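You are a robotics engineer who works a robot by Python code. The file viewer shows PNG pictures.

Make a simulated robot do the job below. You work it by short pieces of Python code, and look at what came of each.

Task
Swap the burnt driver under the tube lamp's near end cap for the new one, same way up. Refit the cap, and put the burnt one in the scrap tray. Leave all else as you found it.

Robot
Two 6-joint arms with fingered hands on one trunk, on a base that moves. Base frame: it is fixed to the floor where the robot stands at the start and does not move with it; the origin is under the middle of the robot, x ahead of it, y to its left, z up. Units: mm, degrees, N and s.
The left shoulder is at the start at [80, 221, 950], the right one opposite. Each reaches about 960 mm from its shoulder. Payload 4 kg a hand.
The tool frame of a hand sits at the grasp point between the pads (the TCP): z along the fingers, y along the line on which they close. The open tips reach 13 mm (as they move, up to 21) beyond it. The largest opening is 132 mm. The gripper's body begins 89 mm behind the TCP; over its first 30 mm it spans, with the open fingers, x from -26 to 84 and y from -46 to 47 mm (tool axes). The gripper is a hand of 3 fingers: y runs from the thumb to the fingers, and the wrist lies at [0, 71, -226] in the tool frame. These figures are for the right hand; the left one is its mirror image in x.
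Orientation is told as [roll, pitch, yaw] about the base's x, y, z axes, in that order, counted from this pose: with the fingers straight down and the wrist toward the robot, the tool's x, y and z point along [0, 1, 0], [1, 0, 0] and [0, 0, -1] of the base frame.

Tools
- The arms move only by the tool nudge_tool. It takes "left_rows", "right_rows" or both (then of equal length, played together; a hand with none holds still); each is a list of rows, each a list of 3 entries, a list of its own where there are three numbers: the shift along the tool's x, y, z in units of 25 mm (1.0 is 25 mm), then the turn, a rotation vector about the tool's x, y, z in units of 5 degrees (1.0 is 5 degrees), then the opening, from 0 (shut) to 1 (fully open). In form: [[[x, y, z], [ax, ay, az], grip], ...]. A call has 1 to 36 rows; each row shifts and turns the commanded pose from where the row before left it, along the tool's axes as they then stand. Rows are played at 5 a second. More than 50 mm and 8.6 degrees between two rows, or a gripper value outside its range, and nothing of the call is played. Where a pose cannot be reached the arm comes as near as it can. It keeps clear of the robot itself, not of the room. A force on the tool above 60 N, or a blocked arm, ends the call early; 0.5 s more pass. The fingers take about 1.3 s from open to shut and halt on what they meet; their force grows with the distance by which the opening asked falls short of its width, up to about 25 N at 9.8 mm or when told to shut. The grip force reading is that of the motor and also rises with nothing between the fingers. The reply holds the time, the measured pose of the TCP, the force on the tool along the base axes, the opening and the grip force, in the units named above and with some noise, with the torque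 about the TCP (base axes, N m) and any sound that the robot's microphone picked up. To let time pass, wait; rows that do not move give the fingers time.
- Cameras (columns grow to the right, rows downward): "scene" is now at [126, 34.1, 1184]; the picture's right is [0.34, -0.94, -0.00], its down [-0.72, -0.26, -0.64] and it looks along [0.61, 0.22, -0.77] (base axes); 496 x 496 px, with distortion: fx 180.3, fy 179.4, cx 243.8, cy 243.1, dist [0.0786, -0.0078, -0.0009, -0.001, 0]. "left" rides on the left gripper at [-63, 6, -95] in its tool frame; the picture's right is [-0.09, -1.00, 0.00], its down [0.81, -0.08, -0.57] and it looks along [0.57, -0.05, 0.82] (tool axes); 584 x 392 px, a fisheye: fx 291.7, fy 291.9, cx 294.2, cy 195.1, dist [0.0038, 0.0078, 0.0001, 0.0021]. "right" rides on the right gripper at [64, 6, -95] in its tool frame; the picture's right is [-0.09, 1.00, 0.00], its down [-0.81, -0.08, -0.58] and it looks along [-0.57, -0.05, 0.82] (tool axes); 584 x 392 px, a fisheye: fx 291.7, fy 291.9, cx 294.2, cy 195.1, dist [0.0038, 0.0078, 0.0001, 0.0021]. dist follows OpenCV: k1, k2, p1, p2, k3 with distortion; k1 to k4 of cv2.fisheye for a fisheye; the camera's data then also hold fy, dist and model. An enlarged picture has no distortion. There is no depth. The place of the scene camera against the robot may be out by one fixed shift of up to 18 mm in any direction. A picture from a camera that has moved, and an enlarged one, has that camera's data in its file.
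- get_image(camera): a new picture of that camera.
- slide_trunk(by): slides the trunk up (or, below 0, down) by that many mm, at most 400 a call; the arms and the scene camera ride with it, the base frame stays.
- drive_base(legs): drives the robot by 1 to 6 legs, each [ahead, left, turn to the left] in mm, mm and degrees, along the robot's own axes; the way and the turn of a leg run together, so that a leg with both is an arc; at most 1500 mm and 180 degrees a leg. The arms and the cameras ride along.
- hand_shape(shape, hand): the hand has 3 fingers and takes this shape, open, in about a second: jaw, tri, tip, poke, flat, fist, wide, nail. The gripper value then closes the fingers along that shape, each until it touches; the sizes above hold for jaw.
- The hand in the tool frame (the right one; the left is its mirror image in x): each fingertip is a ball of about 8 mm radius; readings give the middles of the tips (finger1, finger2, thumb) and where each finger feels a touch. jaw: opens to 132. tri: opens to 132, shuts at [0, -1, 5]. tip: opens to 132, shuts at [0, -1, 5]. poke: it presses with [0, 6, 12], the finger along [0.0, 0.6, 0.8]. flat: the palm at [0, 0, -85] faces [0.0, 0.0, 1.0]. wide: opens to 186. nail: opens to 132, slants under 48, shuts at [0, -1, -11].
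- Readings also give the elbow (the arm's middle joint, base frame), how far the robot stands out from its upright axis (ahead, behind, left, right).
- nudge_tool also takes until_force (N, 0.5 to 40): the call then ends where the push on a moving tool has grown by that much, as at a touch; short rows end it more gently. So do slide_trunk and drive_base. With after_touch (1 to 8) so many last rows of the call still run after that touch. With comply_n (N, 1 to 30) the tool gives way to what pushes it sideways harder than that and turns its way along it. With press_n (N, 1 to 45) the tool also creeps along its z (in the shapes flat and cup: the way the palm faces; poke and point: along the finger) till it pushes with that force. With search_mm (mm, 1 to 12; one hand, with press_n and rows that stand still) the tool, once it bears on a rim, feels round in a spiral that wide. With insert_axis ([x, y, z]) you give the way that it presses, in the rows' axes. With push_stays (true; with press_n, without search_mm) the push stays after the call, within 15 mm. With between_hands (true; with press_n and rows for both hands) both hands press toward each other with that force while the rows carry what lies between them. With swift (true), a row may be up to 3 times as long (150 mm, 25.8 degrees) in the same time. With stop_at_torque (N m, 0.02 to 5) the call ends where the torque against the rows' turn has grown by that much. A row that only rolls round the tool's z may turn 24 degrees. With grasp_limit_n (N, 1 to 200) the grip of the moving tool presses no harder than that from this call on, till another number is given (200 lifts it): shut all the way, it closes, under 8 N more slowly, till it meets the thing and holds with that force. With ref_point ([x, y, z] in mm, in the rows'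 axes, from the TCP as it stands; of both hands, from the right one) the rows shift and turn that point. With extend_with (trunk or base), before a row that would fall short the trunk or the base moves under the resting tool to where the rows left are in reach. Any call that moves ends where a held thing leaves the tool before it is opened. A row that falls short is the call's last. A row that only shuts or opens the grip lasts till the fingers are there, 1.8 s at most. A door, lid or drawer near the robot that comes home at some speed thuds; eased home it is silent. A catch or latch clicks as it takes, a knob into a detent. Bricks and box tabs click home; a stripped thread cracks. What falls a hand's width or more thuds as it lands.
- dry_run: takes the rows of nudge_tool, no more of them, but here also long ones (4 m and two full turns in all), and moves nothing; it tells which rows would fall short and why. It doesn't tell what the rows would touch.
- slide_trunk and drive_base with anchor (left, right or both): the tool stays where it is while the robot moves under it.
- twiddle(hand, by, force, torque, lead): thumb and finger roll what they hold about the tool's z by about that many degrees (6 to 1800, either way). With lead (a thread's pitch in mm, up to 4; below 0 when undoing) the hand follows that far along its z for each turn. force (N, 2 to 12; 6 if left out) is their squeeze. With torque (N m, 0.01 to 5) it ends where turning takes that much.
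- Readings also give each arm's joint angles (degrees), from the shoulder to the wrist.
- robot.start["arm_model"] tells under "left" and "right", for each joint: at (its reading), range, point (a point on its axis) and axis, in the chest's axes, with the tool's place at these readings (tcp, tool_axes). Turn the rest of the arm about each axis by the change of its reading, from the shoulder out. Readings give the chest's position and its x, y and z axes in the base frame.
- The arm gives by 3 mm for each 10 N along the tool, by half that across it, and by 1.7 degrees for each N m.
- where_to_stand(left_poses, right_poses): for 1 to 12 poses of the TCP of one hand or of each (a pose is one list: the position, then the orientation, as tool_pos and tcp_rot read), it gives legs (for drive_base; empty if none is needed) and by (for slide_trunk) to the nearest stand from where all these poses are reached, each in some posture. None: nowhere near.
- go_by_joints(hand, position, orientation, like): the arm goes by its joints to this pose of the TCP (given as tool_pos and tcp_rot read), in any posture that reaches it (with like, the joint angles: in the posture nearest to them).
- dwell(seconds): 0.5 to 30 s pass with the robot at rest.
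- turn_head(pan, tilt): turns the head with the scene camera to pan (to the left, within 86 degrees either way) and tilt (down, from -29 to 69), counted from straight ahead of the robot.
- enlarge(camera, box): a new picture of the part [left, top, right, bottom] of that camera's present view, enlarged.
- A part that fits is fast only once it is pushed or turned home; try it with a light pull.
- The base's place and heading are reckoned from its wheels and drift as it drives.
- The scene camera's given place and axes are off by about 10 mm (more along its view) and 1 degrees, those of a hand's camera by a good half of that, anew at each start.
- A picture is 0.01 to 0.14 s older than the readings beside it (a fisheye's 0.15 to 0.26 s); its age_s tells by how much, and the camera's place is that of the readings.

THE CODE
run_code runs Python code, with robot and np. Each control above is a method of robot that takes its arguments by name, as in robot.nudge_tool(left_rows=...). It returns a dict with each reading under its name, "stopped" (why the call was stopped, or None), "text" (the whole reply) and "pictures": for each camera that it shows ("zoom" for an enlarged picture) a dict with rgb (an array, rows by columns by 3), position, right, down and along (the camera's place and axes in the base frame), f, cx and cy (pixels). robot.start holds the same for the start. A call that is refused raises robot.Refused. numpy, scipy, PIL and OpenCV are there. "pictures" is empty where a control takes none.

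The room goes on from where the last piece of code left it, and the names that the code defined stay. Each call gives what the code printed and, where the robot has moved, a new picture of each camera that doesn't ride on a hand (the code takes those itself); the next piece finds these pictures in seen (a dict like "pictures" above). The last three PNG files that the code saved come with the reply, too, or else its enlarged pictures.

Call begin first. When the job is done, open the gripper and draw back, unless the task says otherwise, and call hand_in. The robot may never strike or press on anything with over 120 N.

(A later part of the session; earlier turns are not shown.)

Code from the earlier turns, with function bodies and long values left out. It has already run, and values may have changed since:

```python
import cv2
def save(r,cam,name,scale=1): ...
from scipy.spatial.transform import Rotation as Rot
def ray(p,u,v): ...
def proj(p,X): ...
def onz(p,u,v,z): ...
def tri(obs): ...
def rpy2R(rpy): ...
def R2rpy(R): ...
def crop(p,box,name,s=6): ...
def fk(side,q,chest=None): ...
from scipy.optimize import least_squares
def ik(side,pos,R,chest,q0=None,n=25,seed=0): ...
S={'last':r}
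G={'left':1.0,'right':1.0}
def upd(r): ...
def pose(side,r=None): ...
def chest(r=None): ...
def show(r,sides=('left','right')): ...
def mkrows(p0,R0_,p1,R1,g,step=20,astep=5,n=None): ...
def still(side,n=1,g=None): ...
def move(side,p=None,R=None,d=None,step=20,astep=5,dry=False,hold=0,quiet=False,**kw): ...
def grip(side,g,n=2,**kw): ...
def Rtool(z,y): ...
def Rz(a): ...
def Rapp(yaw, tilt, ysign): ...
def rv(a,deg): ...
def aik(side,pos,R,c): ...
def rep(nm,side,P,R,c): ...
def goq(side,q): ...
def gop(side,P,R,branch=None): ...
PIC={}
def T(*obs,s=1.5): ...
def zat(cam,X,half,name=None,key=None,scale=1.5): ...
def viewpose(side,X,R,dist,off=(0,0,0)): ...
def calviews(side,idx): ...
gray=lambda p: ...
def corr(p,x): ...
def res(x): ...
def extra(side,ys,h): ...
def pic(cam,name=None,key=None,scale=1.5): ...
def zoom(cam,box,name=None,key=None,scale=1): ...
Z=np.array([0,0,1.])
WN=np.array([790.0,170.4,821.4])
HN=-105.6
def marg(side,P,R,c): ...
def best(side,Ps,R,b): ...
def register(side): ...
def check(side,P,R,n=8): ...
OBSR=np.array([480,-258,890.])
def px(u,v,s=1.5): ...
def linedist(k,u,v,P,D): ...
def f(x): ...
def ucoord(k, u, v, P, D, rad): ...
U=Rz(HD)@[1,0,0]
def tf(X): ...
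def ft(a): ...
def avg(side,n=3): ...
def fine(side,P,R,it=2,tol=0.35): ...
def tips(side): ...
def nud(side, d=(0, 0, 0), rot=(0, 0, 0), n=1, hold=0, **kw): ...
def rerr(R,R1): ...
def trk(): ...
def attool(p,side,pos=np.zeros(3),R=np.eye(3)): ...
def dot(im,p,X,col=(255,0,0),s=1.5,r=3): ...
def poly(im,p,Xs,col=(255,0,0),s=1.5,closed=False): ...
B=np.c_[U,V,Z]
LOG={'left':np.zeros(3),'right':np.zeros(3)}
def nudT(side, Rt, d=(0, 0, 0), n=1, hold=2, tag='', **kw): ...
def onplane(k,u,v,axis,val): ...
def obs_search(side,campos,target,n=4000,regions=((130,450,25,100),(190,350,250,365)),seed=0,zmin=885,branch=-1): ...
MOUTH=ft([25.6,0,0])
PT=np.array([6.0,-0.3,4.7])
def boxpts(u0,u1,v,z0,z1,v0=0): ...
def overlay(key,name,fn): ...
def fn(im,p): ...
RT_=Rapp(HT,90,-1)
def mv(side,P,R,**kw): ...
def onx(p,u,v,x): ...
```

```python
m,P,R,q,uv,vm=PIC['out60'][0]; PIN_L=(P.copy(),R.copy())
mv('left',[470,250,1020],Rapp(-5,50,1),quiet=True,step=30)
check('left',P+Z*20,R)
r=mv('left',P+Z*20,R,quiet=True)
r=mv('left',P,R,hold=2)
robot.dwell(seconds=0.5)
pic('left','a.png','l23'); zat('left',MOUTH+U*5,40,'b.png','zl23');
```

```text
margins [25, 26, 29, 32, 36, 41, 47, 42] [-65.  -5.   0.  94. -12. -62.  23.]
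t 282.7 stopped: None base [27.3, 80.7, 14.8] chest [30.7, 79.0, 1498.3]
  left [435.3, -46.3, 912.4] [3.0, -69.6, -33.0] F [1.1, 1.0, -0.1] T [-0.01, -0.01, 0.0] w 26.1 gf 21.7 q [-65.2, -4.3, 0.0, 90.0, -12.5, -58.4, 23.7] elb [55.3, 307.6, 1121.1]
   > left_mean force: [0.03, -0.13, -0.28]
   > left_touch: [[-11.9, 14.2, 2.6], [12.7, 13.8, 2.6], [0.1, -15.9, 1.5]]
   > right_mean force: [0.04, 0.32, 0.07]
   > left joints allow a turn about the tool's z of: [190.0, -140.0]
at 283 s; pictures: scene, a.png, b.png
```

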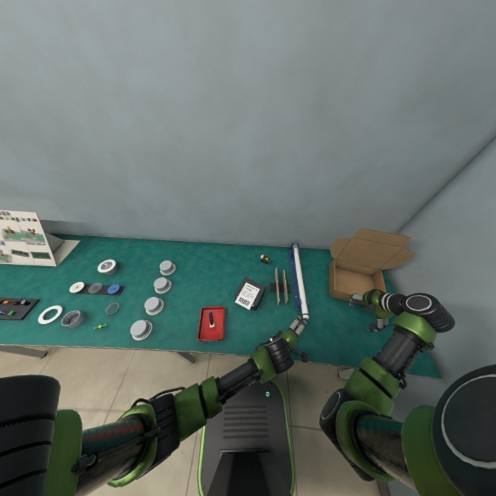

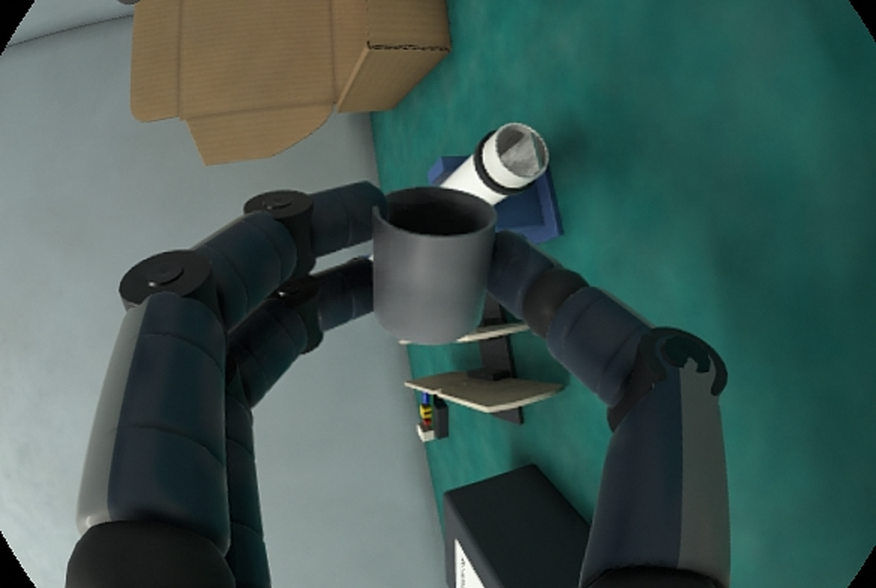

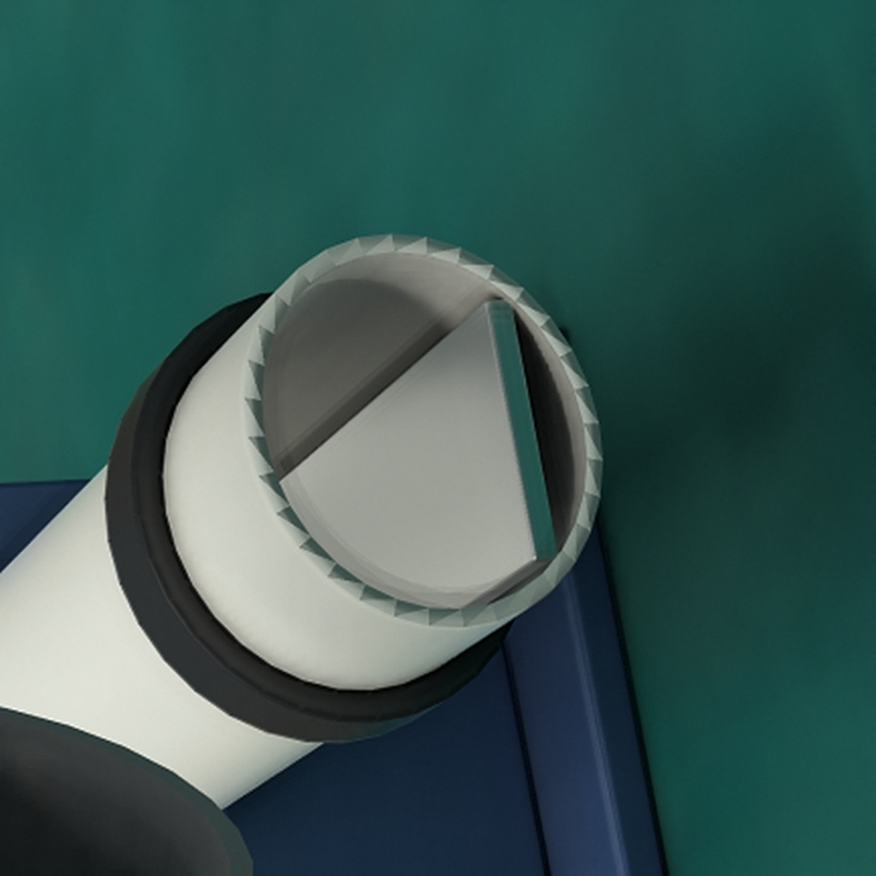

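```python
def fitc(Pp):
    A=np.c_[2*Pp,np.ones(len(Pp))]; s=np.linalg.lstsq(A,(Pp**2).sum(1),rcond=None)[0]; return s[:2],np.sqrt(s[2]+s[:2]@s[:2])
print('outer',fitc(np.array([onplane('zl23',u,v,0,25.6)[1:] for u,v in [(392,234),(500,264),(575,350),(602,455),(575,575),(470,627),(340,585),(247,440),(270,300)]])))
print('inner',fitc(np.array([onplane('zl23',u,v,0,25.6)[1:] for u,v in [(392,251),(495,280),(560,355),(585,455),(560,560),(465,609),(350,570),(263,430),(285,308)]])))
print('shelf',[onplane('zl23',u,v,0,25.6) for u,v in [(488,303),(537,560),(513,305),(556,556)]])
mv('left',PIN_L[0]+Z*30,PIN_L[1],quiet=True)
mv('left',[470,250,1020],Rapp(-5,50,1),quiet=True)
mv('left',[440,620,1080],Rapp(40,55,1),quiet=True,step=30)
show(S['last'])
HPN=HN-21.5; RN=Rapp(HPN,90,-1); dn=Rz(HN)@[1,0,0]
c=chest()
for h in (1250,1290,1330,1370):
    cc=(np.array([c[0][0],c[0][1],h]),c[1]); print(h)
    for dz in (5,60,130): rep(dz,'right',WN+Z*dz-RN@PT*[1,1,0],RN,cc)
```

```text
outer (array([-0.8 ,  1.36]), np.float64(13.050758797176114))
inner (array([-0.89,  1.42]), np.float64(11.825403027834135))
shelf [array([25.6 , -9.05, -4.74]), array([25.6 ,  8.07, -4.85]), array([25.6 , -8.88, -6.6 ]), array([25.6 ,  7.88, -6.33])]
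t 292.6 stopped: None base [27.3, 80.7, 14.8] chest [29.3, 80.3, 1498.1]
  left [439.1, 620.7, 1078.5] [-34.7, 0.1, 130.1] F [0.0, 0.5, -1.2] T [0.0, -0.01, -0.03] w 25.5 gf 22.0 q [33.6, 2.8, 0.0, 117.5, 44.5, -91.4, 81.7] elb [85.2, 354.9, 1128.1]
  right [500.2, -254.6, 980.1] [0.0, -0.5, -140.3] F [-0.8, 0.0, 0.0] T [-0.02, 0.01, 0.01] w 65.7 gf 0.1 q [48.3, -4.9, 0.0, 115.6, 37.9, -95.6, 115.9] elb [165.1, -118.9, 1123.6]
   > left_touch: [[-11.6, 13.8, 3.4], [11.9, 13.5, 2.4], [0.0, -14.7, 1.8]]
   > left joints allow a turn about the tool's z of: [40.0, -80.0]
1250
   5 [([-15, 52, 0, 44, 143, 81, 68], 21), ([-15, 52, 0, 44, -37, -81, -112], 34)] elb [ 439.   46. 1051.]
   60 [([-15, 53, 0, 51, 144, 87, 63], 20), ([-15, 53, 0, 51, -36, -87, -117], 28)] elb [ 442.   48. 1057.]
   130 [([-15, 57, 0, 56, 144, 94, 58], 20), ([-15, 57, 0, 56, -36, -94, -122], 21)] elb [ 451.   54. 1077.]
1290
   5 [([-15, 53, 0, 36, 142, 75, 73], 22), ([-15, 53, 0, 36, -38, -75, -107], 34)] elb [ 441.   48. 1096.]
   60 [([-15, 52, 0, 46, 143, 83, 67], 21), ([-15, 52, 0, 46, -37, -83, -113], 32)] elb [ 439.   46. 1092.]
   130 [([-15, 55, 0, 54, 144, 90, 61], 20), ([-15, 55, 0, 54, -36, -90, -119], 25)] elb [ 445.   50. 1105.]
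1330
   5 [] elb None
   60 [([-15, 53, 0, 39, 143, 77, 71], 21), ([-15, 53, 0, 39, -37, -77, -109], 37)] elb [ 439.   47. 1133.]
   130 [([-15, 53, 0, 50, 144, 86, 64], 20), ([-15, 53, 0, 50, -36, -86, -116], 29)] elb [ 441.   48. 1136.]
1370
   5 [] elb None
   60 [([-15, 55, 0, 27, 141, 70, 77], 23), ([-15, 55, 0, 27, -39, -70, -103], 25)] elb [ 447.   51. 1188.]
   130 [([-15, 52, 0, 45, 143, 81, 68], 21), ([-15, 52, 0, 45, -37, -81, -112], 34)] elb [ 439.   46. 1172.]
at 293 s; pictures: scene
```

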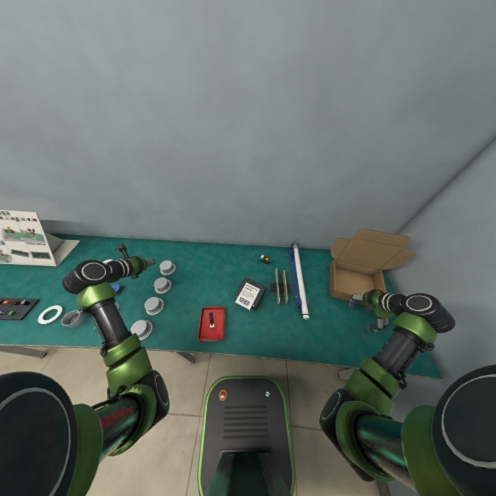

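```python
def orth(R): U_,_,V_=np.linalg.svd(R); return U_@V_
def jpath(side,q1,n,dry=False,show_path=False):
    q0=np.array(S['last'][side+'_joint angles']); c=chest()
    Ps=[fk(side,q0+(np.array(q1)-q0)*t,c) for t in np.linspace(0,1,n+1)]
    if show_path:
        for T_,R_,P_ in Ps[::max(1,n//8)]: print('  tcp',T_.round(),'z',R_[:,2].round(1),'wrist',P_[5].round(),'elb',P_[3].round())
    rows=[]
    for (a,Ra,_),(b,Rb,_) in zip(Ps[:-1],Ps[1:]):
        rows+=mkrows(a,orth(Ra),b,orth(Rb),G[side],n=1)
    t=robot.dry_run(**{side+'_rows':rows})['text']
    if dry or not t.startswith('every row is in reach'):
        print(t); return
    r=upd(robot.nudge_tool(**{side+'_rows':rows})); show(r,(side,)); return r
jpath('left',[33,24,0,112,44,-91,82],12,show_path=True)
jpath('right',[10,20,0,105,30,-90,100],16,show_path=True)
jpath('right',[0,22,0,100,-30,-90,-112],36,dry=True,show_path=True)
```

```text
tcp [ 437.  620. 1081.] z [ 0.4  0.4 -0.8] wrist [ 293.  591. 1266.] elb [  85.  356. 1126.]
  tcp [ 446.  629. 1093.] z [ 0.5  0.4 -0.8] wrist [ 299.  597. 1275.] elb [  92.  364. 1128.]
  tcp [ 454.  638. 1105.] z [ 0.5  0.4 -0.8] wrist [ 304.  603. 1284.] elb [ 100.  373. 1130.]
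  tcp [ 462.  647. 1117.] z [ 0.5  0.4 -0.8] wrist [ 310.  608. 1294.] elb [ 108.  381. 1133.]
  tcp [ 470.  655. 1130.] z [ 0.5  0.4 -0.8] wrist [ 315.  614. 1304.] elb [ 115.  389. 1136.]
  tcp [ 478.  663. 1144.] z [ 0.5  0.4 -0.7] wrist [ 320.  619. 1314.] elb [ 123.  398. 1139.]
  tcp [ 485.  671. 1157.] z [ 0.5  0.4 -0.7] wrist [ 325.  624. 1324.] elb [ 130.  406. 1143.]
  tcp [ 492.  679. 1171.] z [ 0.5  0.5 -0.7] wrist [ 329.  628. 1335.] elb [ 137.  414. 1147.]
  tcp [ 499.  686. 1185.] z [ 0.5  0.5 -0.7] wrist [ 334.  633. 1346.] elb [ 145.  422. 1151.]
  tcp [ 506.  693. 1200.] z [ 0.5  0.5 -0.7] wrist [ 338.  637. 1357.] elb [ 152.  430. 1156.]
  tcp [ 513.  700. 1215.] z [ 0.6  0.5 -0.7] wrist [ 343.  641. 1368.] elb [ 159.  437. 1161.]
  tcp [ 519.  706. 1230.] z [ 0.6  0.5 -0.7] wrist [ 347.  645. 1380.] elb [ 166.  445. 1166.]
  tcp [ 525.  712. 1245.] z [ 0.6  0.5 -0.6] wrist [ 350.  649. 1392.] elb [ 173.  452. 1171.]
t 295.7 stopped: None base [27.3, 80.7, 14.8] chest [29.6, 80.5, 1498.1]
  left [526.6, 713.0, 1243.9] [-50.4, -2.3, 130.5] F [-0.3, -0.1, -0.8] T [0.02, -0.01, 0.0] w 25.5 gf 22.2 q [33.0, 23.9, 0.0, 112.3, 44.0, -91.1, 82.1] elb [174.1, 453.3, 1170.4]
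   > left_touch: [[-12.4, 14.5, 3.2], [11.5, 14.1, 3.0], [0.3, -15.2, 1.9]]
   > left joints allow a turn about the tool's z of: [40.0, -80.0]
  tcp [ 498. -255.  981.] z [-0. -0. -1.] wrist [ 444. -300. 1207.] elb [ 166. -116. 1121.]
  tcp [ 534. -245.  993.] z [ 0.  -0.1 -1. ] wrist [ 474. -284. 1218.] elb [ 184. -125. 1122.]
  tcp [ 569. -230. 1006.] z [ 0.1 -0.1 -1. ] wrist [ 503. -264. 1230.] elb [ 204. -132. 1124.]
  tcp [ 605. -209. 1021.] z [ 0.2 -0.1 -1. ] wrist [ 531. -241. 1244.] elb [ 224. -135. 1127.]
  tcp [ 638. -183. 1038.] z [ 0.2 -0.1 -1. ] wrist [ 556. -213. 1258.] elb [ 246. -135. 1131.]
  tcp [ 670. -152. 1057.] z [ 0.3 -0.2 -0.9] wrist [ 578. -183. 1273.] elb [ 267. -131. 1137.]
  tcp [ 698. -116. 1078.] z [ 0.4 -0.2 -0.9] wrist [ 598. -149. 1289.] elb [ 287. -123. 1143.]
  tcp [ 723.  -76. 1100.] z [ 0.4 -0.1 -0.9] wrist [ 614. -112. 1306.] elb [ 307. -113. 1151.]
  tcp [ 744.  -31. 1124.] z [ 0.5 -0.1 -0.9] wrist [ 626.  -73. 1324.] elb [ 325.  -99. 1159.]
t 300.2 stopped: None base [27.3, 80.7, 14.8] chest [31.2, 80.4, 1498.0]
  right [744.1, -30.1, 1123.3] [29.4, -3.9, -97.1] F [0.5, 0.3, -0.1] T [0.0, 0.02, -0.04] w 65.7 gf 0.0 q [10.1, 19.7, 0.0, 105.6, 30.4, -90.4, 100.1] elb [324.9, -101.7, 1156.5]
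   > left_touch: [[-12.0, 14.1, 3.0], [12.1, 13.8, 3.0], [0.3, -14.7, 0.9]]
   > right joints allow a turn about the tool's z of: [70.0, -40.0]
  tcp [ 742.  -31. 1124.] z [ 0.5 -0.1 -0.9] wrist [ 625.  -74. 1325.] elb [ 325. -100. 1158.]
  tcp [ 776.  -43. 1142.] z [ 0.7 -0.2 -0.7] wrist [ 626.  -65. 1323.] elb [ 326.  -96. 1159.]
  tcp [ 802.  -40. 1163.] z [ 0.8 -0.2 -0.5] wrist [ 628.  -56. 1322.] elb [ 327.  -93. 1159.]
  tcp [ 818.  -24. 1180.] z [ 0.9 -0.  -0.4] wrist [ 629.  -46. 1321.] elb [ 328.  -90. 1160.]
  tcp [ 823.   -1. 1188.] z [ 0.9  0.1 -0.3] wrist [ 630.  -37. 1320.] elb [ 329.  -86. 1161.]
  tcp [ 818.   23. 1183.] z [ 0.9  0.3 -0.3] wrist [ 631.  -27. 1319.] elb [ 330.  -83. 1162.]
  tcp [ 804.   40. 1165.] z [ 0.8  0.5 -0.4] wrist [ 632.  -18. 1317.] elb [ 331.  -79. 1162.]
  tcp [ 783.   43. 1141.] z [ 0.6  0.5 -0.6] wrist [ 632.   -8. 1316.] elb [ 331.  -76. 1163.]
  tcp [ 758.   30. 1116.] z [ 0.4  0.4 -0.8] wrist [ 632.    2. 1315.] elb [ 332.  -72. 1164.]
  tcp [ 732.    1. 1100.] z [ 0.3  0.2 -0.9] wrist [ 632.   12. 1314.] elb [ 333.  -68. 1165.]
every row is in reach
right fingertips at the last pose, as now bent (base frame): [[703.0, 31.0, 1091.0], [722.0, 44.0, 1098.0], [760.0, -31.0, 1094.0]]
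at 300 s; pictures: scene
```

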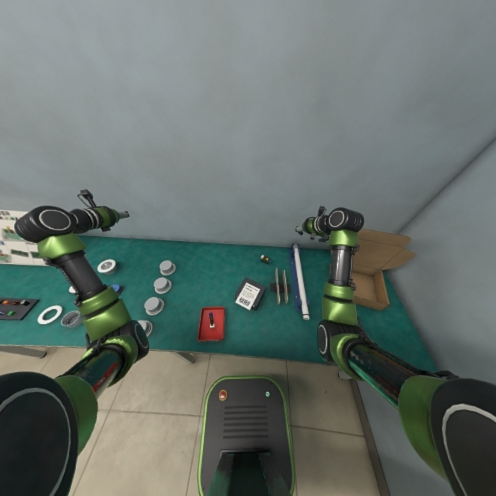

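```python
jpath('right',[0,22,0,100,-30,-90,-112],36)
GN=WN+dn*(-1.2)+Z*1.0       # pinch point on the connector
PN=GN-RN@PT
check('right',PN+Z*335,RN)
G['right']=36/132
r=mv('right',PN+Z*335,RN)
r=upd(robot.slide_trunk(by=-225)); show(r)
robot.dwell(seconds=0.5)
pic('right','a.png','r24'); zat('right',WN+dn*25,65,'b.png','zr24');
```

```text
t 307.9 stopped: None base [27.3, 80.7, 14.8] chest [31.2, 80.6, 1498.0]
  right [734.8, 2.1, 1097.7] [-19.3, -1.1, 125.6] F [0.5, 0.2, -1.0] T [0.03, -0.02, -0.02] w 65.7 gf 0.0 q [0.1, 22.1, 0.0, 100.0, -29.8, -89.9, -112.1] elb [332.8, -68.7, 1165.4]
   > left_touch: [[-12.5, 13.0, 2.2], [12.4, 13.2, 3.2], [-0.1, -15.0, 1.6]]
   > right joints allow a turn about the tool's z of: [40.0, -60.0]
margins [25, 24, 23, 22, 21, 22, 22, 24] [ -15.   55.    0.   54.  -36.  -91. -119.]
t 310.7 stopped: None base [27.3, 80.7, 14.8] chest [32.3, 82.9, 1498.3]
  right [793.7, 177.6, 1163.3] [-0.1, 0.3, 142.5] F [0.2, -0.2, 0.4] T [-0.01, 0.01, 0.01] w 35.4 gf 0.0 q [-15.2, 54.0, 0.0, 56.1, -36.7, -91.6, -119.5] elb [441.5, 50.2, 1305.9]
   > left_touch: [[-12.6, 13.1, 2.8], [12.5, 13.3, 2.7], [0.3, -14.4, 1.9]]
   > right joints allow a turn about the tool's z of: [40.0, -50.0]
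t 314.1 stopped: None base [27.3, 80.7, 14.8] chest [30.9, 82.5, 1273.9]
  left [526.2, 713.6, 1019.1] [-50.5, -2.3, 130.5] F [-0.4, 0.1, 0.0] T [0.02, 0.0, 0.01] w 25.7 gf 21.7 q [33.1, 23.7, 0.0, 112.6, 44.1, -91.1, 82.1] elb [174.2, 451.9, 945.7]
  right [793.1, 178.0, 938.9] [-0.1, 0.4, 142.4] F [-0.3, -0.6, -0.5] T [-0.02, -0.03, 0.01] w 35.4 gf 0.0 q [-15.2, 54.1, 0.0, 55.8, -36.7, -91.4, -119.3] elb [445.8, 50.3, 1082.9]
   > left_touch: [[-12.7, 13.9, 3.5], [11.8, 14.1, 3.7], [0.2, -15.0, 1.5]]
at 315 s; pictures: scene, a.png, b.png
```

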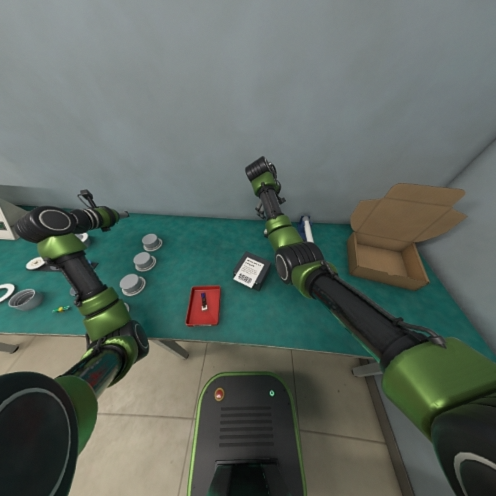

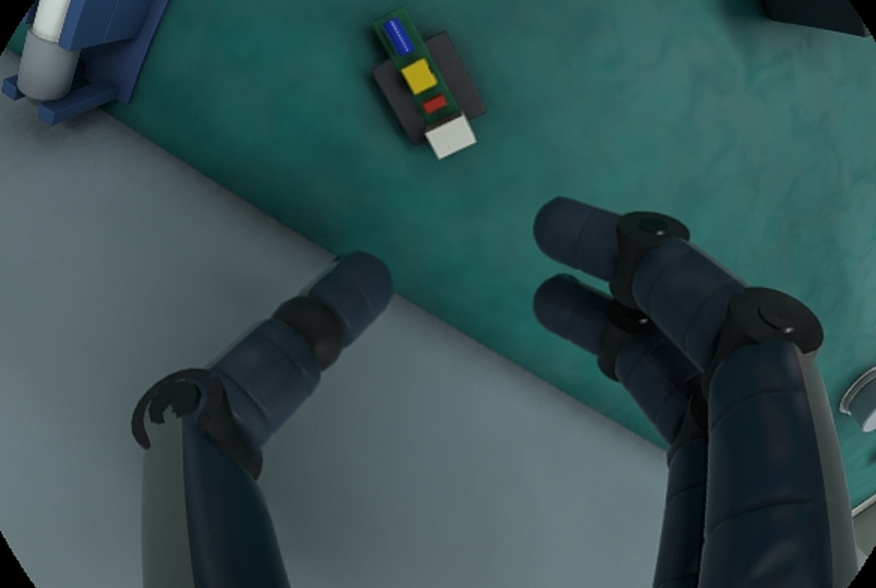

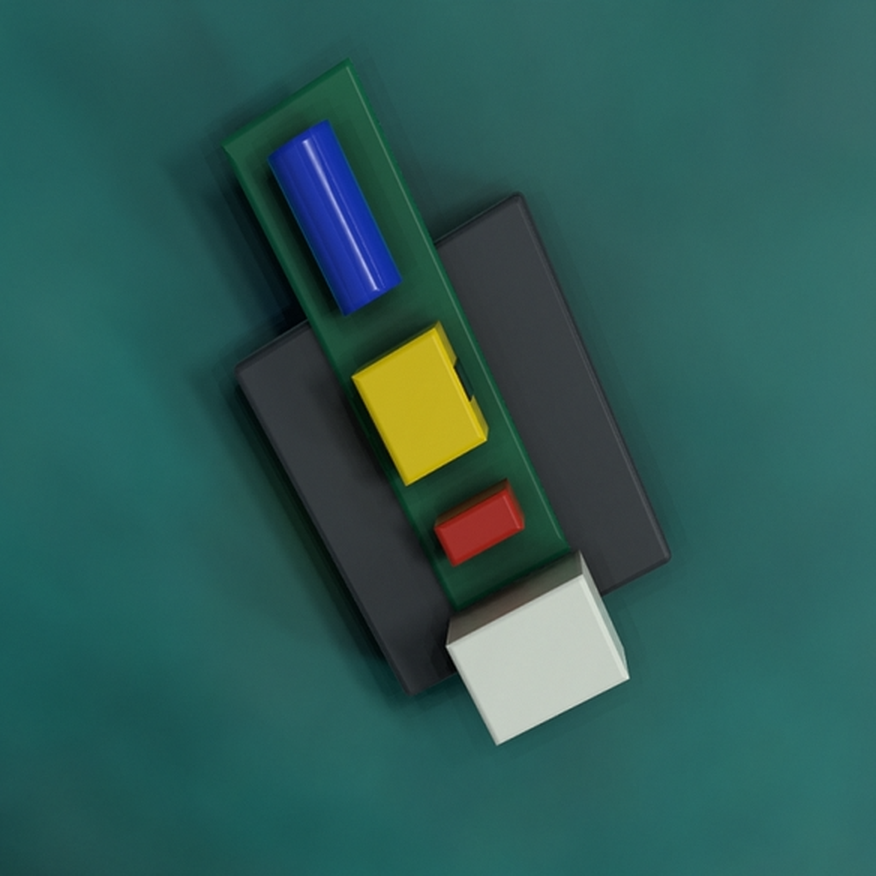

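```python
DM={'WfL':(7,9.5,7),'WfR':(7,-9.5,7),'WbL':(-7,9.5,7),'WbR':(-7,-9.5,7),'TL':(64.5,8.3,-5.6),'TR':(64.5,-8.3,-5.6),'YfL':(38,5.5,3.9),'YfR':(38,-5.5,3.9),'YbL':(25,5.5,3.9),'YbR':(25,-5.5,3.9)}
def pnp(obs,P0,R0_,planar=False):
    def f(x):
        R=Rot.from_rotvec(np.radians(x[3:])*([0,0,1] if planar else 1)).as_matrix()@R0_
        return np.concatenate([proj(p,P0+x[:3]+R@np.array(DM[n]))-np.array(px(*uv)) for p,d in obs for n,uv in d.items()]+[x[3:]*1e-3])
    o_=least_squares(f,np.zeros(6)); R=Rot.from_rotvec(np.radians(o_.x[3:])*([0,0,1] if planar else 1)).as_matrix()@R0_
    print('rms px',np.sqrt(np.mean(o_.fun**2)).round(2)); return P0+o_.x[:3],R
d24={'WfL':(446,646),'WfR':(583,573),'WbL':(497,745),'WbR':(629,679),'TL':(222,147),'TR':(350,59),'YfL':(351,377),'YfR':(435,329),'YbL':(406,485),'YbR':(487,439)}
P_,R_=pnp([(PIC['zr24'],d24)],WN,Rz(HN)); print(P_,Rot.from_matrix(R_).as_euler('xyz',degrees=True))
P_,R_=pnp([(PIC['zr24'],d24)],WN,Rz(HN),True); print(P_,Rot.from_matrix(R_).as_euler('xyz',degrees=True))
WN2=np.r_[P_[:2],821.3]; HN2=Rot.from_matrix(R_).as_euler('xyz',degrees=True)[2]
RN=Rapp(HN2-24.0,90,-1); dn=Rz(HN2)@[1,0,0]
PT2=np.array([6.2,0.5,4.8])
GN=WN2+dn*(-1.2)+Z*1.2; PN=GN-RN@PT2
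r=mv('right',PN+Z*25,RN,step=12,hold=2)
robot.dwell(seconds=0.5)
zoom('right',[160,0,400,240],'a.png','zr25',1.5);
```

```text
rms px 0.63
[789.45 169.61 820.04] [  -0.99    1.39 -105.67]
rms px 0.79
[789.71 169.61 818.82] [   0.      0.   -105.96]
t 316.7 stopped: None base [27.3, 80.7, 14.8] chest [31.2, 82.5, 1273.9]
  right [795.2, 174.3, 851.7] [0.1, -0.2, 140.6] F [-0.1, 0.8, -0.3] T [-0.01, 0.03, 0.03] w 35.4 gf 0.1 q [-14.9, 52.4, 0.0, 44.7, -37.2, -82.4, -110.6] elb [441.7, 45.1, 1073.7]
   > left_mean force: [0.1, -0.07, -0.14]
   > left_touch: [[-10.9, 14.1, 2.4], [11.7, 14.1, 2.9], [0.6, -14.4, 2.1]]
   > right_mean force: [0.56, 0.13, -0.89]
   > right joints allow a turn about the tool's z of: [20.0, -50.0]
at 317 s; pictures: scene, a.png
```

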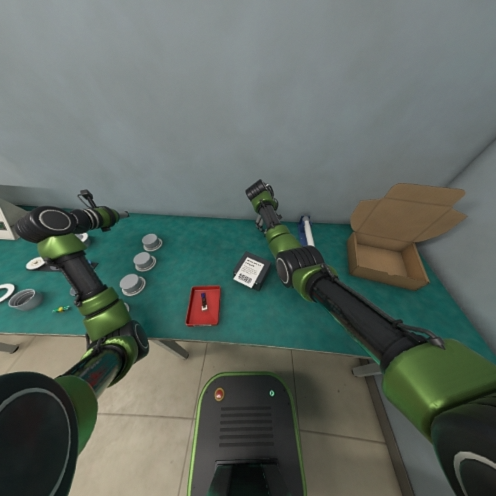

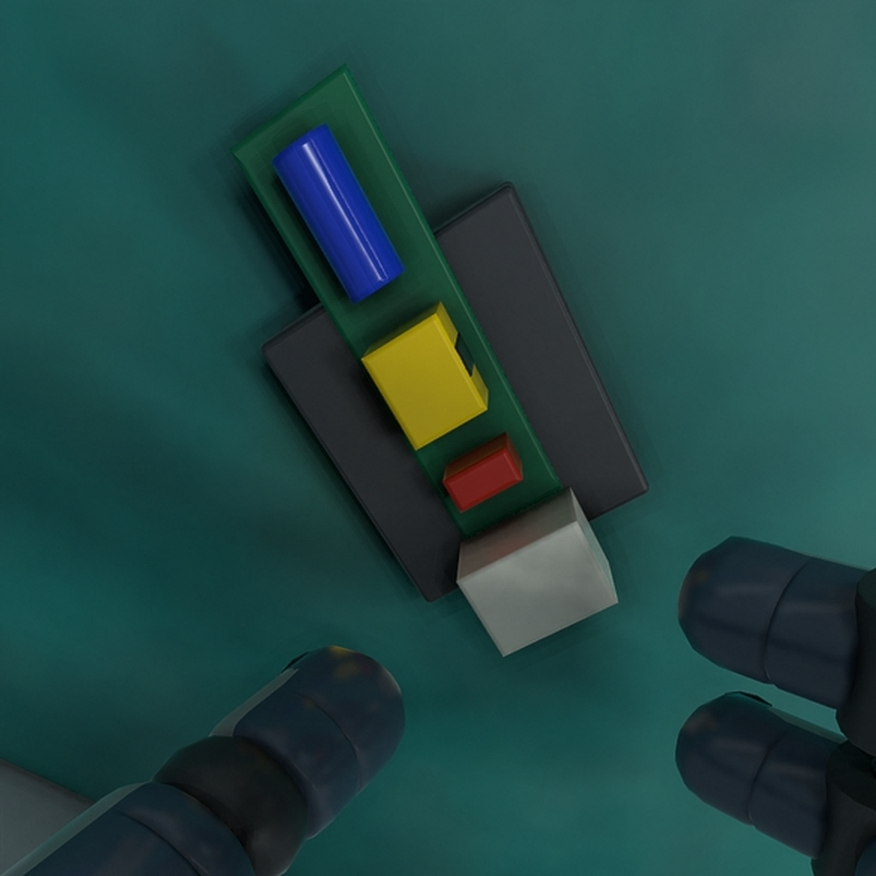

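```python
d25={'WfL':(457,581),'WfR':(578,518),'WbL':(503,657),'WbR':(619,602),'TL':(233,152),'TR':(346,65),'YfL':(362,359),'YfR':(436,311),'YbL':(417,449),'YbR':(487,408)}
pt=attool(PIC['zr25'],'right',np.zeros(3),RN)   # world axes, origin at the TCP
P_,R_=pnp([(pt,d25)],np.array([0,0,-30.]),Rz(HN2),True); print(P_,Rot.from_matrix(R_).as_euler('xyz',degrees=True))
Pf,Rf=pnp([(pt,d25)],np.array([0,0,-30.]),Rz(HN2)); print(Pf,Rot.from_matrix(Rf).as_euler('xyz',degrees=True))
print('expected',WN2-pose('right')[0], WN2-(PN+Z*25))
```

```text
rms px 0.82
[ -3.88  -4.02 -31.33] [   0.     0.  -106.5]
rms px 0.52
[ -4.05  -4.09 -30.36] [   0.06    1.51 -106.29]
expected [ -5.49  -4.69 -30.4 ] [ -4.7   -5.58 -31.  ]
at 317 s; pictures: none, as the robot has not moved
```

```python
d=np.array([-4.0,-4.05,-30.7])+dn*(-1.2)+Z*1.8-RN@PT2; print(d)
LOG['right'][:]=0
r=nudT('right',RN,B.T@d,n=6,until_force=3)
r=grip('right',25/132,2,grasp_limit_n=12)
robot.dwell(seconds=0.5)
zoom('right',[130,0,400,270],None,'zr26')
def drawdrv(im,p,P,R,col=(255,0,0)):
    for ks in (['WfL','WfR','WbR','WbL'],['YfL','YfR','YbR','YbL'],['TL','TR']):
        poly(im,p,[P+R@np.array(DM[k]) for k in ks],col,closed=True)
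def fn(im,p):
    pt=attool(p,'right',np.zeros(3),RN); drawdrv(im,pt,np.array([-4.0,-4.05,-30.7])-d,Rz(-106.3))
overlay('zr26','a.png',fn); print(r['right_fingertips'])
```

```text
[  0.7    1.53 -24.1 ]
 cum [  0.95   1.39 -24.1 ] pos [382.42 202.57 -20.8 ] F [-0.07  0.07 -0.06] T [-0.    0.04 -0.02] w 35.4  
t 320.6 stopped: None base [27.3, 80.7, 14.8] chest [31.1, 82.6, 1273.9]
  right [796.3, 175.2, 827.8] [0.1, -0.2, 140.6] F [0.1, 0.5, -0.8] T [-0.01, -0.01, 0.01] w 25.0 gf 0.1 q [-15.0, 52.8, 0.0, 39.9, -37.6, -79.0, -107.8] elb [442.7, 49.4, 1076.3]
   > left_mean force: [-0.01, -0.28, -0.02]
   > left_touch: [[-12.2, 13.9, 3.1], [12.6, 14.4, 2.3], [0.1, -14.4, 1.8]]
   > right_mean force: [-0.05, -0.12, 0.08]
   > right joints allow a turn about the tool's z of: [10.0, -50.0]
[[12.7, 21.3, 4.4], [-12.0, 20.3, 4.8], [-0.7, -21.2, 4.2]]
at 321 s; pictures: scene, a.png
```

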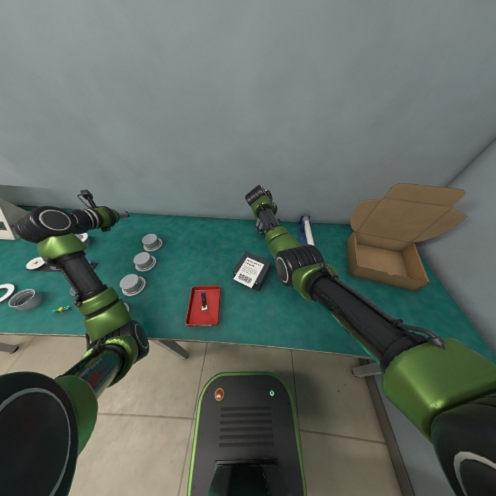

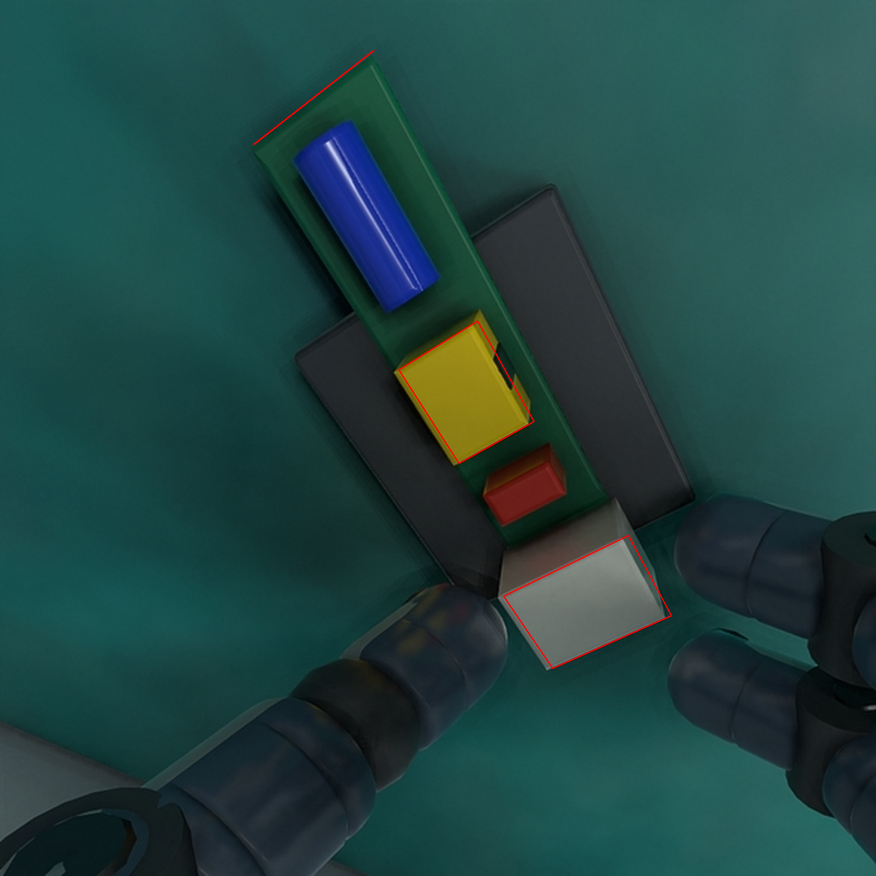

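```python
r=grip('right',19/132,2,grasp_limit_n=12)
r=grip('right',0.0,3,grasp_limit_n=12)
print(r['right_fingertips'])
robot.dwell(seconds=0.5)
zoom('right',[130,0,400,270],'a.png','zr27',1.5);
```

```text
t 322.5 stopped: None base [27.3, 80.7, 14.8] chest [30.9, 82.6, 1273.9]
  right [796.3, 175.3, 828.2] [0.1, -0.2, 140.6] F [-1.7, -0.4, 0.7] T [-0.01, 0.02, 0.0] w 18.5 gf 0.8 q [-15.0, 52.8, 0.0, 39.9, -37.6, -79.0, -107.8] elb [442.7, 49.4, 1076.3]
   > left_mean force: [-0.04, -0.04, -0.06]
   > left_touch: [[-12.2, 14.4, 3.0], [11.6, 14.2, 2.4], [0.0, -15.6, 1.8]]
   > right_mean force: [0.03, -0.03, 0.26]
   > right_touch: [-, -, [4.0, -14.8, 10.0]]
   > right joints allow a turn about the tool's z of: [10.0, -50.0]
t 323.5 stopped: None base [27.3, 80.7, 14.8] chest [31.0, 82.6, 1273.9]
  right [796.3, 175.4, 827.9] [0.1, -0.2, 140.6] F [0.2, 0.7, 1.2] T [0.03, 0.0, 0.01] w 15.8 gf 5.4 q [-15.0, 52.8, 0.0, 39.9, -37.6, -79.0, -107.8] elb [442.7, 49.4, 1076.3]
   > left_mean force: [0.14, -0.01, 0.02]
   > left_touch: [[-12.2, 14.1, 3.1], [11.6, 14.1, 3.2], [0.3, -14.3, 2.4]]
   > right_mean force: [0.06, 0.24, 0.63]
   > right_touch: [[9.4, 10.9, 6.3], -, [3.0, -8.5, 4.2]]
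   > right joints allow a turn about the tool's z of: [10.0, -50.0]
[[13.0, 15.7, 4.9], [-11.6, 11.8, 3.7], [0.2, -14.9, 2.2]]
at 324 s; pictures: scene, a.png
```

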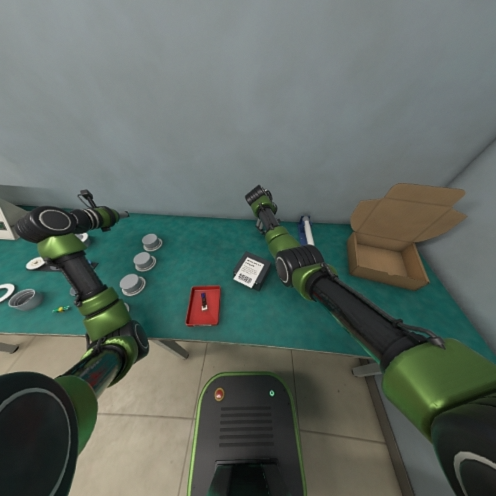

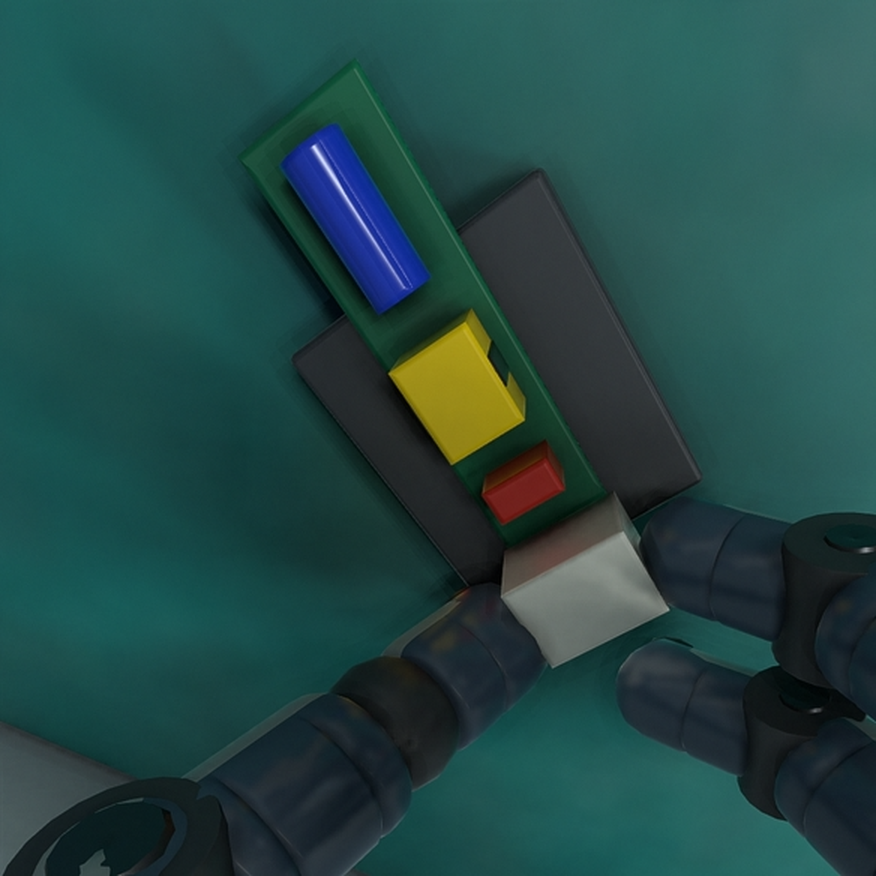

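```python
r=grip('right',0.0,8,grasp_limit_n=12)
print(r['right_fingertips'])
r=nudT('right',RN,(0,0,12),n=4,hold=3)
print(r['right_fingertips'],r['right_gripper_force'],r.get('right_touch'))
robot.dwell(seconds=1)
zoom('right',[130,0,400,270],'a.png','zr28',1.5);
```

```text
t 325.7 stopped: None base [27.3, 80.7, 14.8] chest [31.0, 82.6, 1273.9]
  right [796.3, 175.3, 827.9] [0.1, -0.2, 140.6] F [-0.8, 0.7, 0.5] T [0.01, 0.03, -0.02] w 14.9 gf 5.7 q [-15.0, 52.8, 0.0, 39.9, -37.6, -79.0, -107.8] elb [442.7, 49.4, 1076.3]
   > left_mean force: [-0.21, 0.01, -0.24]
   > left_touch: [[-11.9, 14.7, 2.7], [12.7, 13.9, 3.2], [-0.1, -14.6, 2.3]]
   > right_mean force: [0.02, 0.14, 0.29]
   > right_touch: [[9.1, 10.6, 5.4], -, [2.9, -7.5, 4.7]]
   > right joints allow a turn about the tool's z of: [10.0, -50.0]
[[13.0, 15.7, 4.9], [-11.6, 11.8, 3.7], [0.2, -14.9, 2.2]]
 cum [  0.95   1.39 -12.1 ] pos [380.19 203.77  -9.3 ] F [-0.11  0.05 -0.2 ] T [0.01 0.01 0.01] w 14.9  
[[13.0, 15.7, 4.9], [-11.6, 11.8, 3.7], [0.2, -14.9, 2.2]] 5.0 [[8.9, 10.2, 5.1], None, [2.4, -8.4, 3.5]]
at 328 s; pictures: scene, a.png
```

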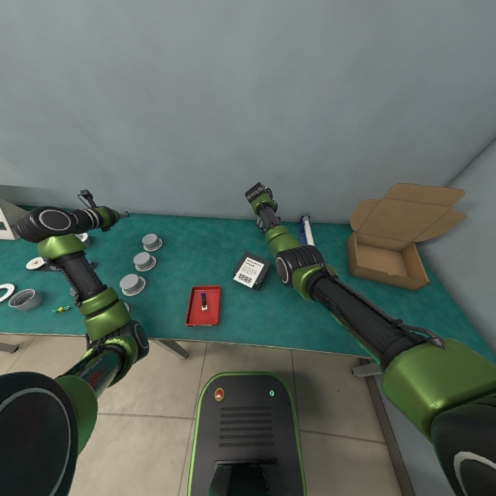

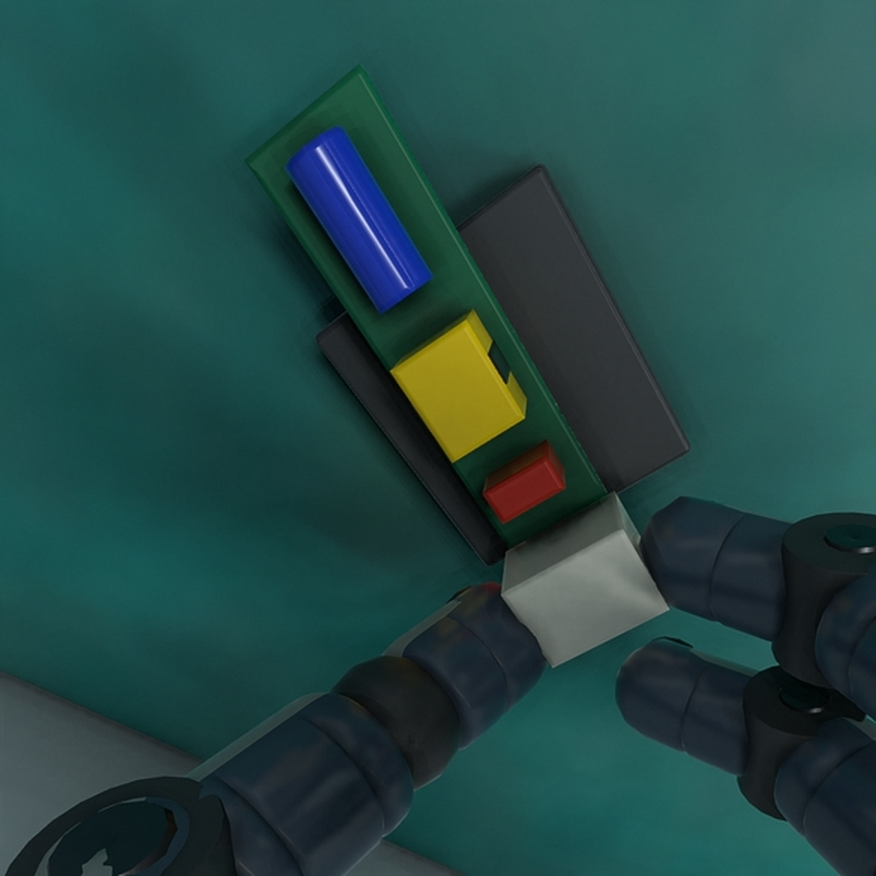

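```python
def track(p0_,p1_,uvs,w=22):
    out=[]
    g0_,g1_=p0_['rgb'].astype(np.float32),p1_['rgb'].astype(np.float32)
    for u,v in uvs:
        u,v=[int(round(x)) for x in px(u,v)]
        t=g0_[v-w:v+w+1,u-w:u+w+1]; s_=18
        x0,y0=max(u-w-s_,0),max(v-w-s_,0)
        m=cv2.matchTemplate(g1_[y0:v+w+s_+1,x0:u+w+s_+1],t,cv2.TM_CCOEFF_NORMED); j,i=np.unravel_index(m.argmax(),m.shape)
        sub=lambda a,b,c:(a-c)/(2*(a-2*b+c)+1e-12)
        di=sub(*m[j,i-1:i+2]) if 0<i<m.shape[1]-1 else 0; dj=sub(*m[j-1:j+2,i]) if 0<j<m.shape[0]-1 else 0
        out.append((x0+i+di+w-u,y0+j+dj+w-v))
    return np.array(out)*1.5
FE=[(318,150),(405,290),(460,335),(525,480)]
print(track(PIC['zr27'],PIC['zr28'],FE).tolist())
for i in range(2):
    r=upd(robot.dwell(seconds=6)); z=zoom('right',[130,0,400,270],'a.png','zr29',1.5)
    print(r['right_gripper_force'],r['right_grip_width'],track(PIC['zr28'],z,FE).round(1).tolist())
```

```text
[[4.104721650481224, 2.1600372791290283], [1.6196861118078232, -1.3184022456407547], [0.8742295056581497, -1.3919563628733158], [0.9932594150304794, -1.495950352982618]]
5.0 12.7 [[-4.5, -1.1], [-4.3, -0.6], [-5.5, -0.2], [-4.8, -1.5]]
5.0 13.1 [[-1.6, 1.5], [-2.1, 0.7], [-2.3, -0.2], [-1.7, -1.2]]
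at 340 s; pictures: scene, a.png
```

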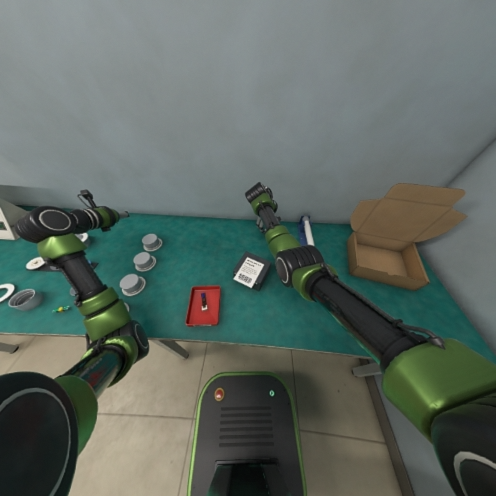

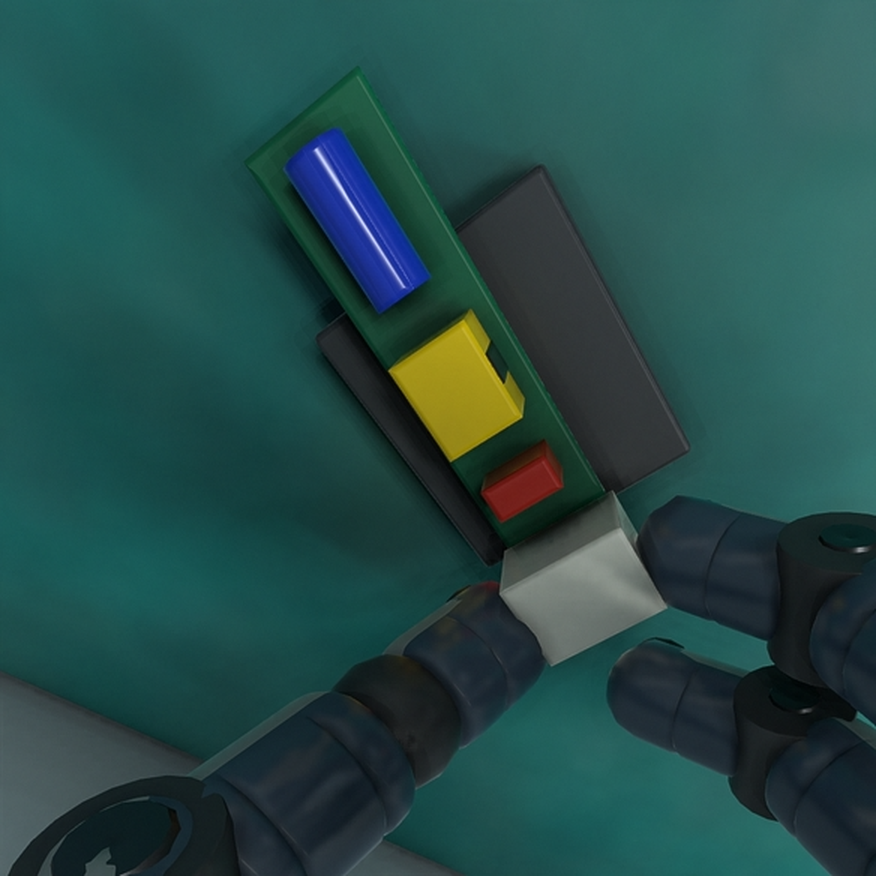

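```python
r=nudT('right',RN,(0,0,88),n=8,hold=0)
r=upd(robot.slide_trunk(by=225)); show(r,('right',))
def held(name=None,key='zrh'):
    robot.dwell(seconds=0.5); z=zoom('right',[130,0,400,270],name,key,1.5)
    print('gf',S['last']['right_gripper_force'],S['last'].get('right_touch'),track(PIC['zr28'],z,FE).round(1).tolist()); return z
held()
jpath('right',[0,22,0,100,-30,-90,-112],14)
held('a.png');
```

```text
cum [ 0.95  1.39 75.9 ] pos [381.41 203.76  78.3 ] F [-0.59  0.1   0.2 ] T [-0.   -0.02  0.  ] w 13.1  
t 345.5 stopped: None base [27.3, 80.7, 14.8] chest [31.0, 82.3, 1497.2]
  right [794.8, 176.3, 1151.1] [0.0, -0.2, 140.6] F [-0.1, 0.1, 0.0] T [0.0, 0.03, 0.01] w 13.0 gf 5.3 q [-15.0, 54.4, 0.0, 53.8, -36.8, -91.3, -117.1] elb [445.2, 51.1, 1308.4]
   > left_touch: [[-11.2, 13.4, 2.9], [12.5, 14.4, 3.5], [0.3, -14.1, 1.6]]
   > right_touch: [[9.1, 9.8, 5.1], -, [3.3, -9.4, 4.3]]
gf 5.3 [[9.1, 9.8, 5.1], None, [3.3, -9.4, 4.3]] [[-1.1, -0.5], [-2.8, -1.2], [-3.6, -1.0], [-3.1, -1.3]]
t 349.5 stopped: None base [27.3, 80.7, 14.8] chest [32.4, 81.3, 1496.9]
  right [734.2, 2.9, 1096.8] [-18.9, -1.1, 125.0] F [0.3, -0.8, 0.8] T [0.0, -0.01, 0.03] w 13.0 gf 4.8 q [-0.1, 22.2, 0.0, 100.0, -30.3, -90.5, -111.9] elb [331.6, -67.6, 1164.0]
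   > left_touch: [[-12.0, 14.3, 3.3], [12.6, 13.0, 2.8], [0.0, -14.7, 1.6]]
   > right_touch: [[9.1, 9.8, 5.0], -, [3.2, -9.0, 4.5]]
   > right joints allow a turn about the tool's z of: [40.0, -60.0]
gf 4.8 [[9.1, 9.8, 5.0], None, [3.2, -9.0, 4.5]] [[-2.1, 0.9], [-2.9, 0.2], [-3.9, -0.6], [-4.4, -1.7]]
at 350 s; pictures: scene, a.png
```

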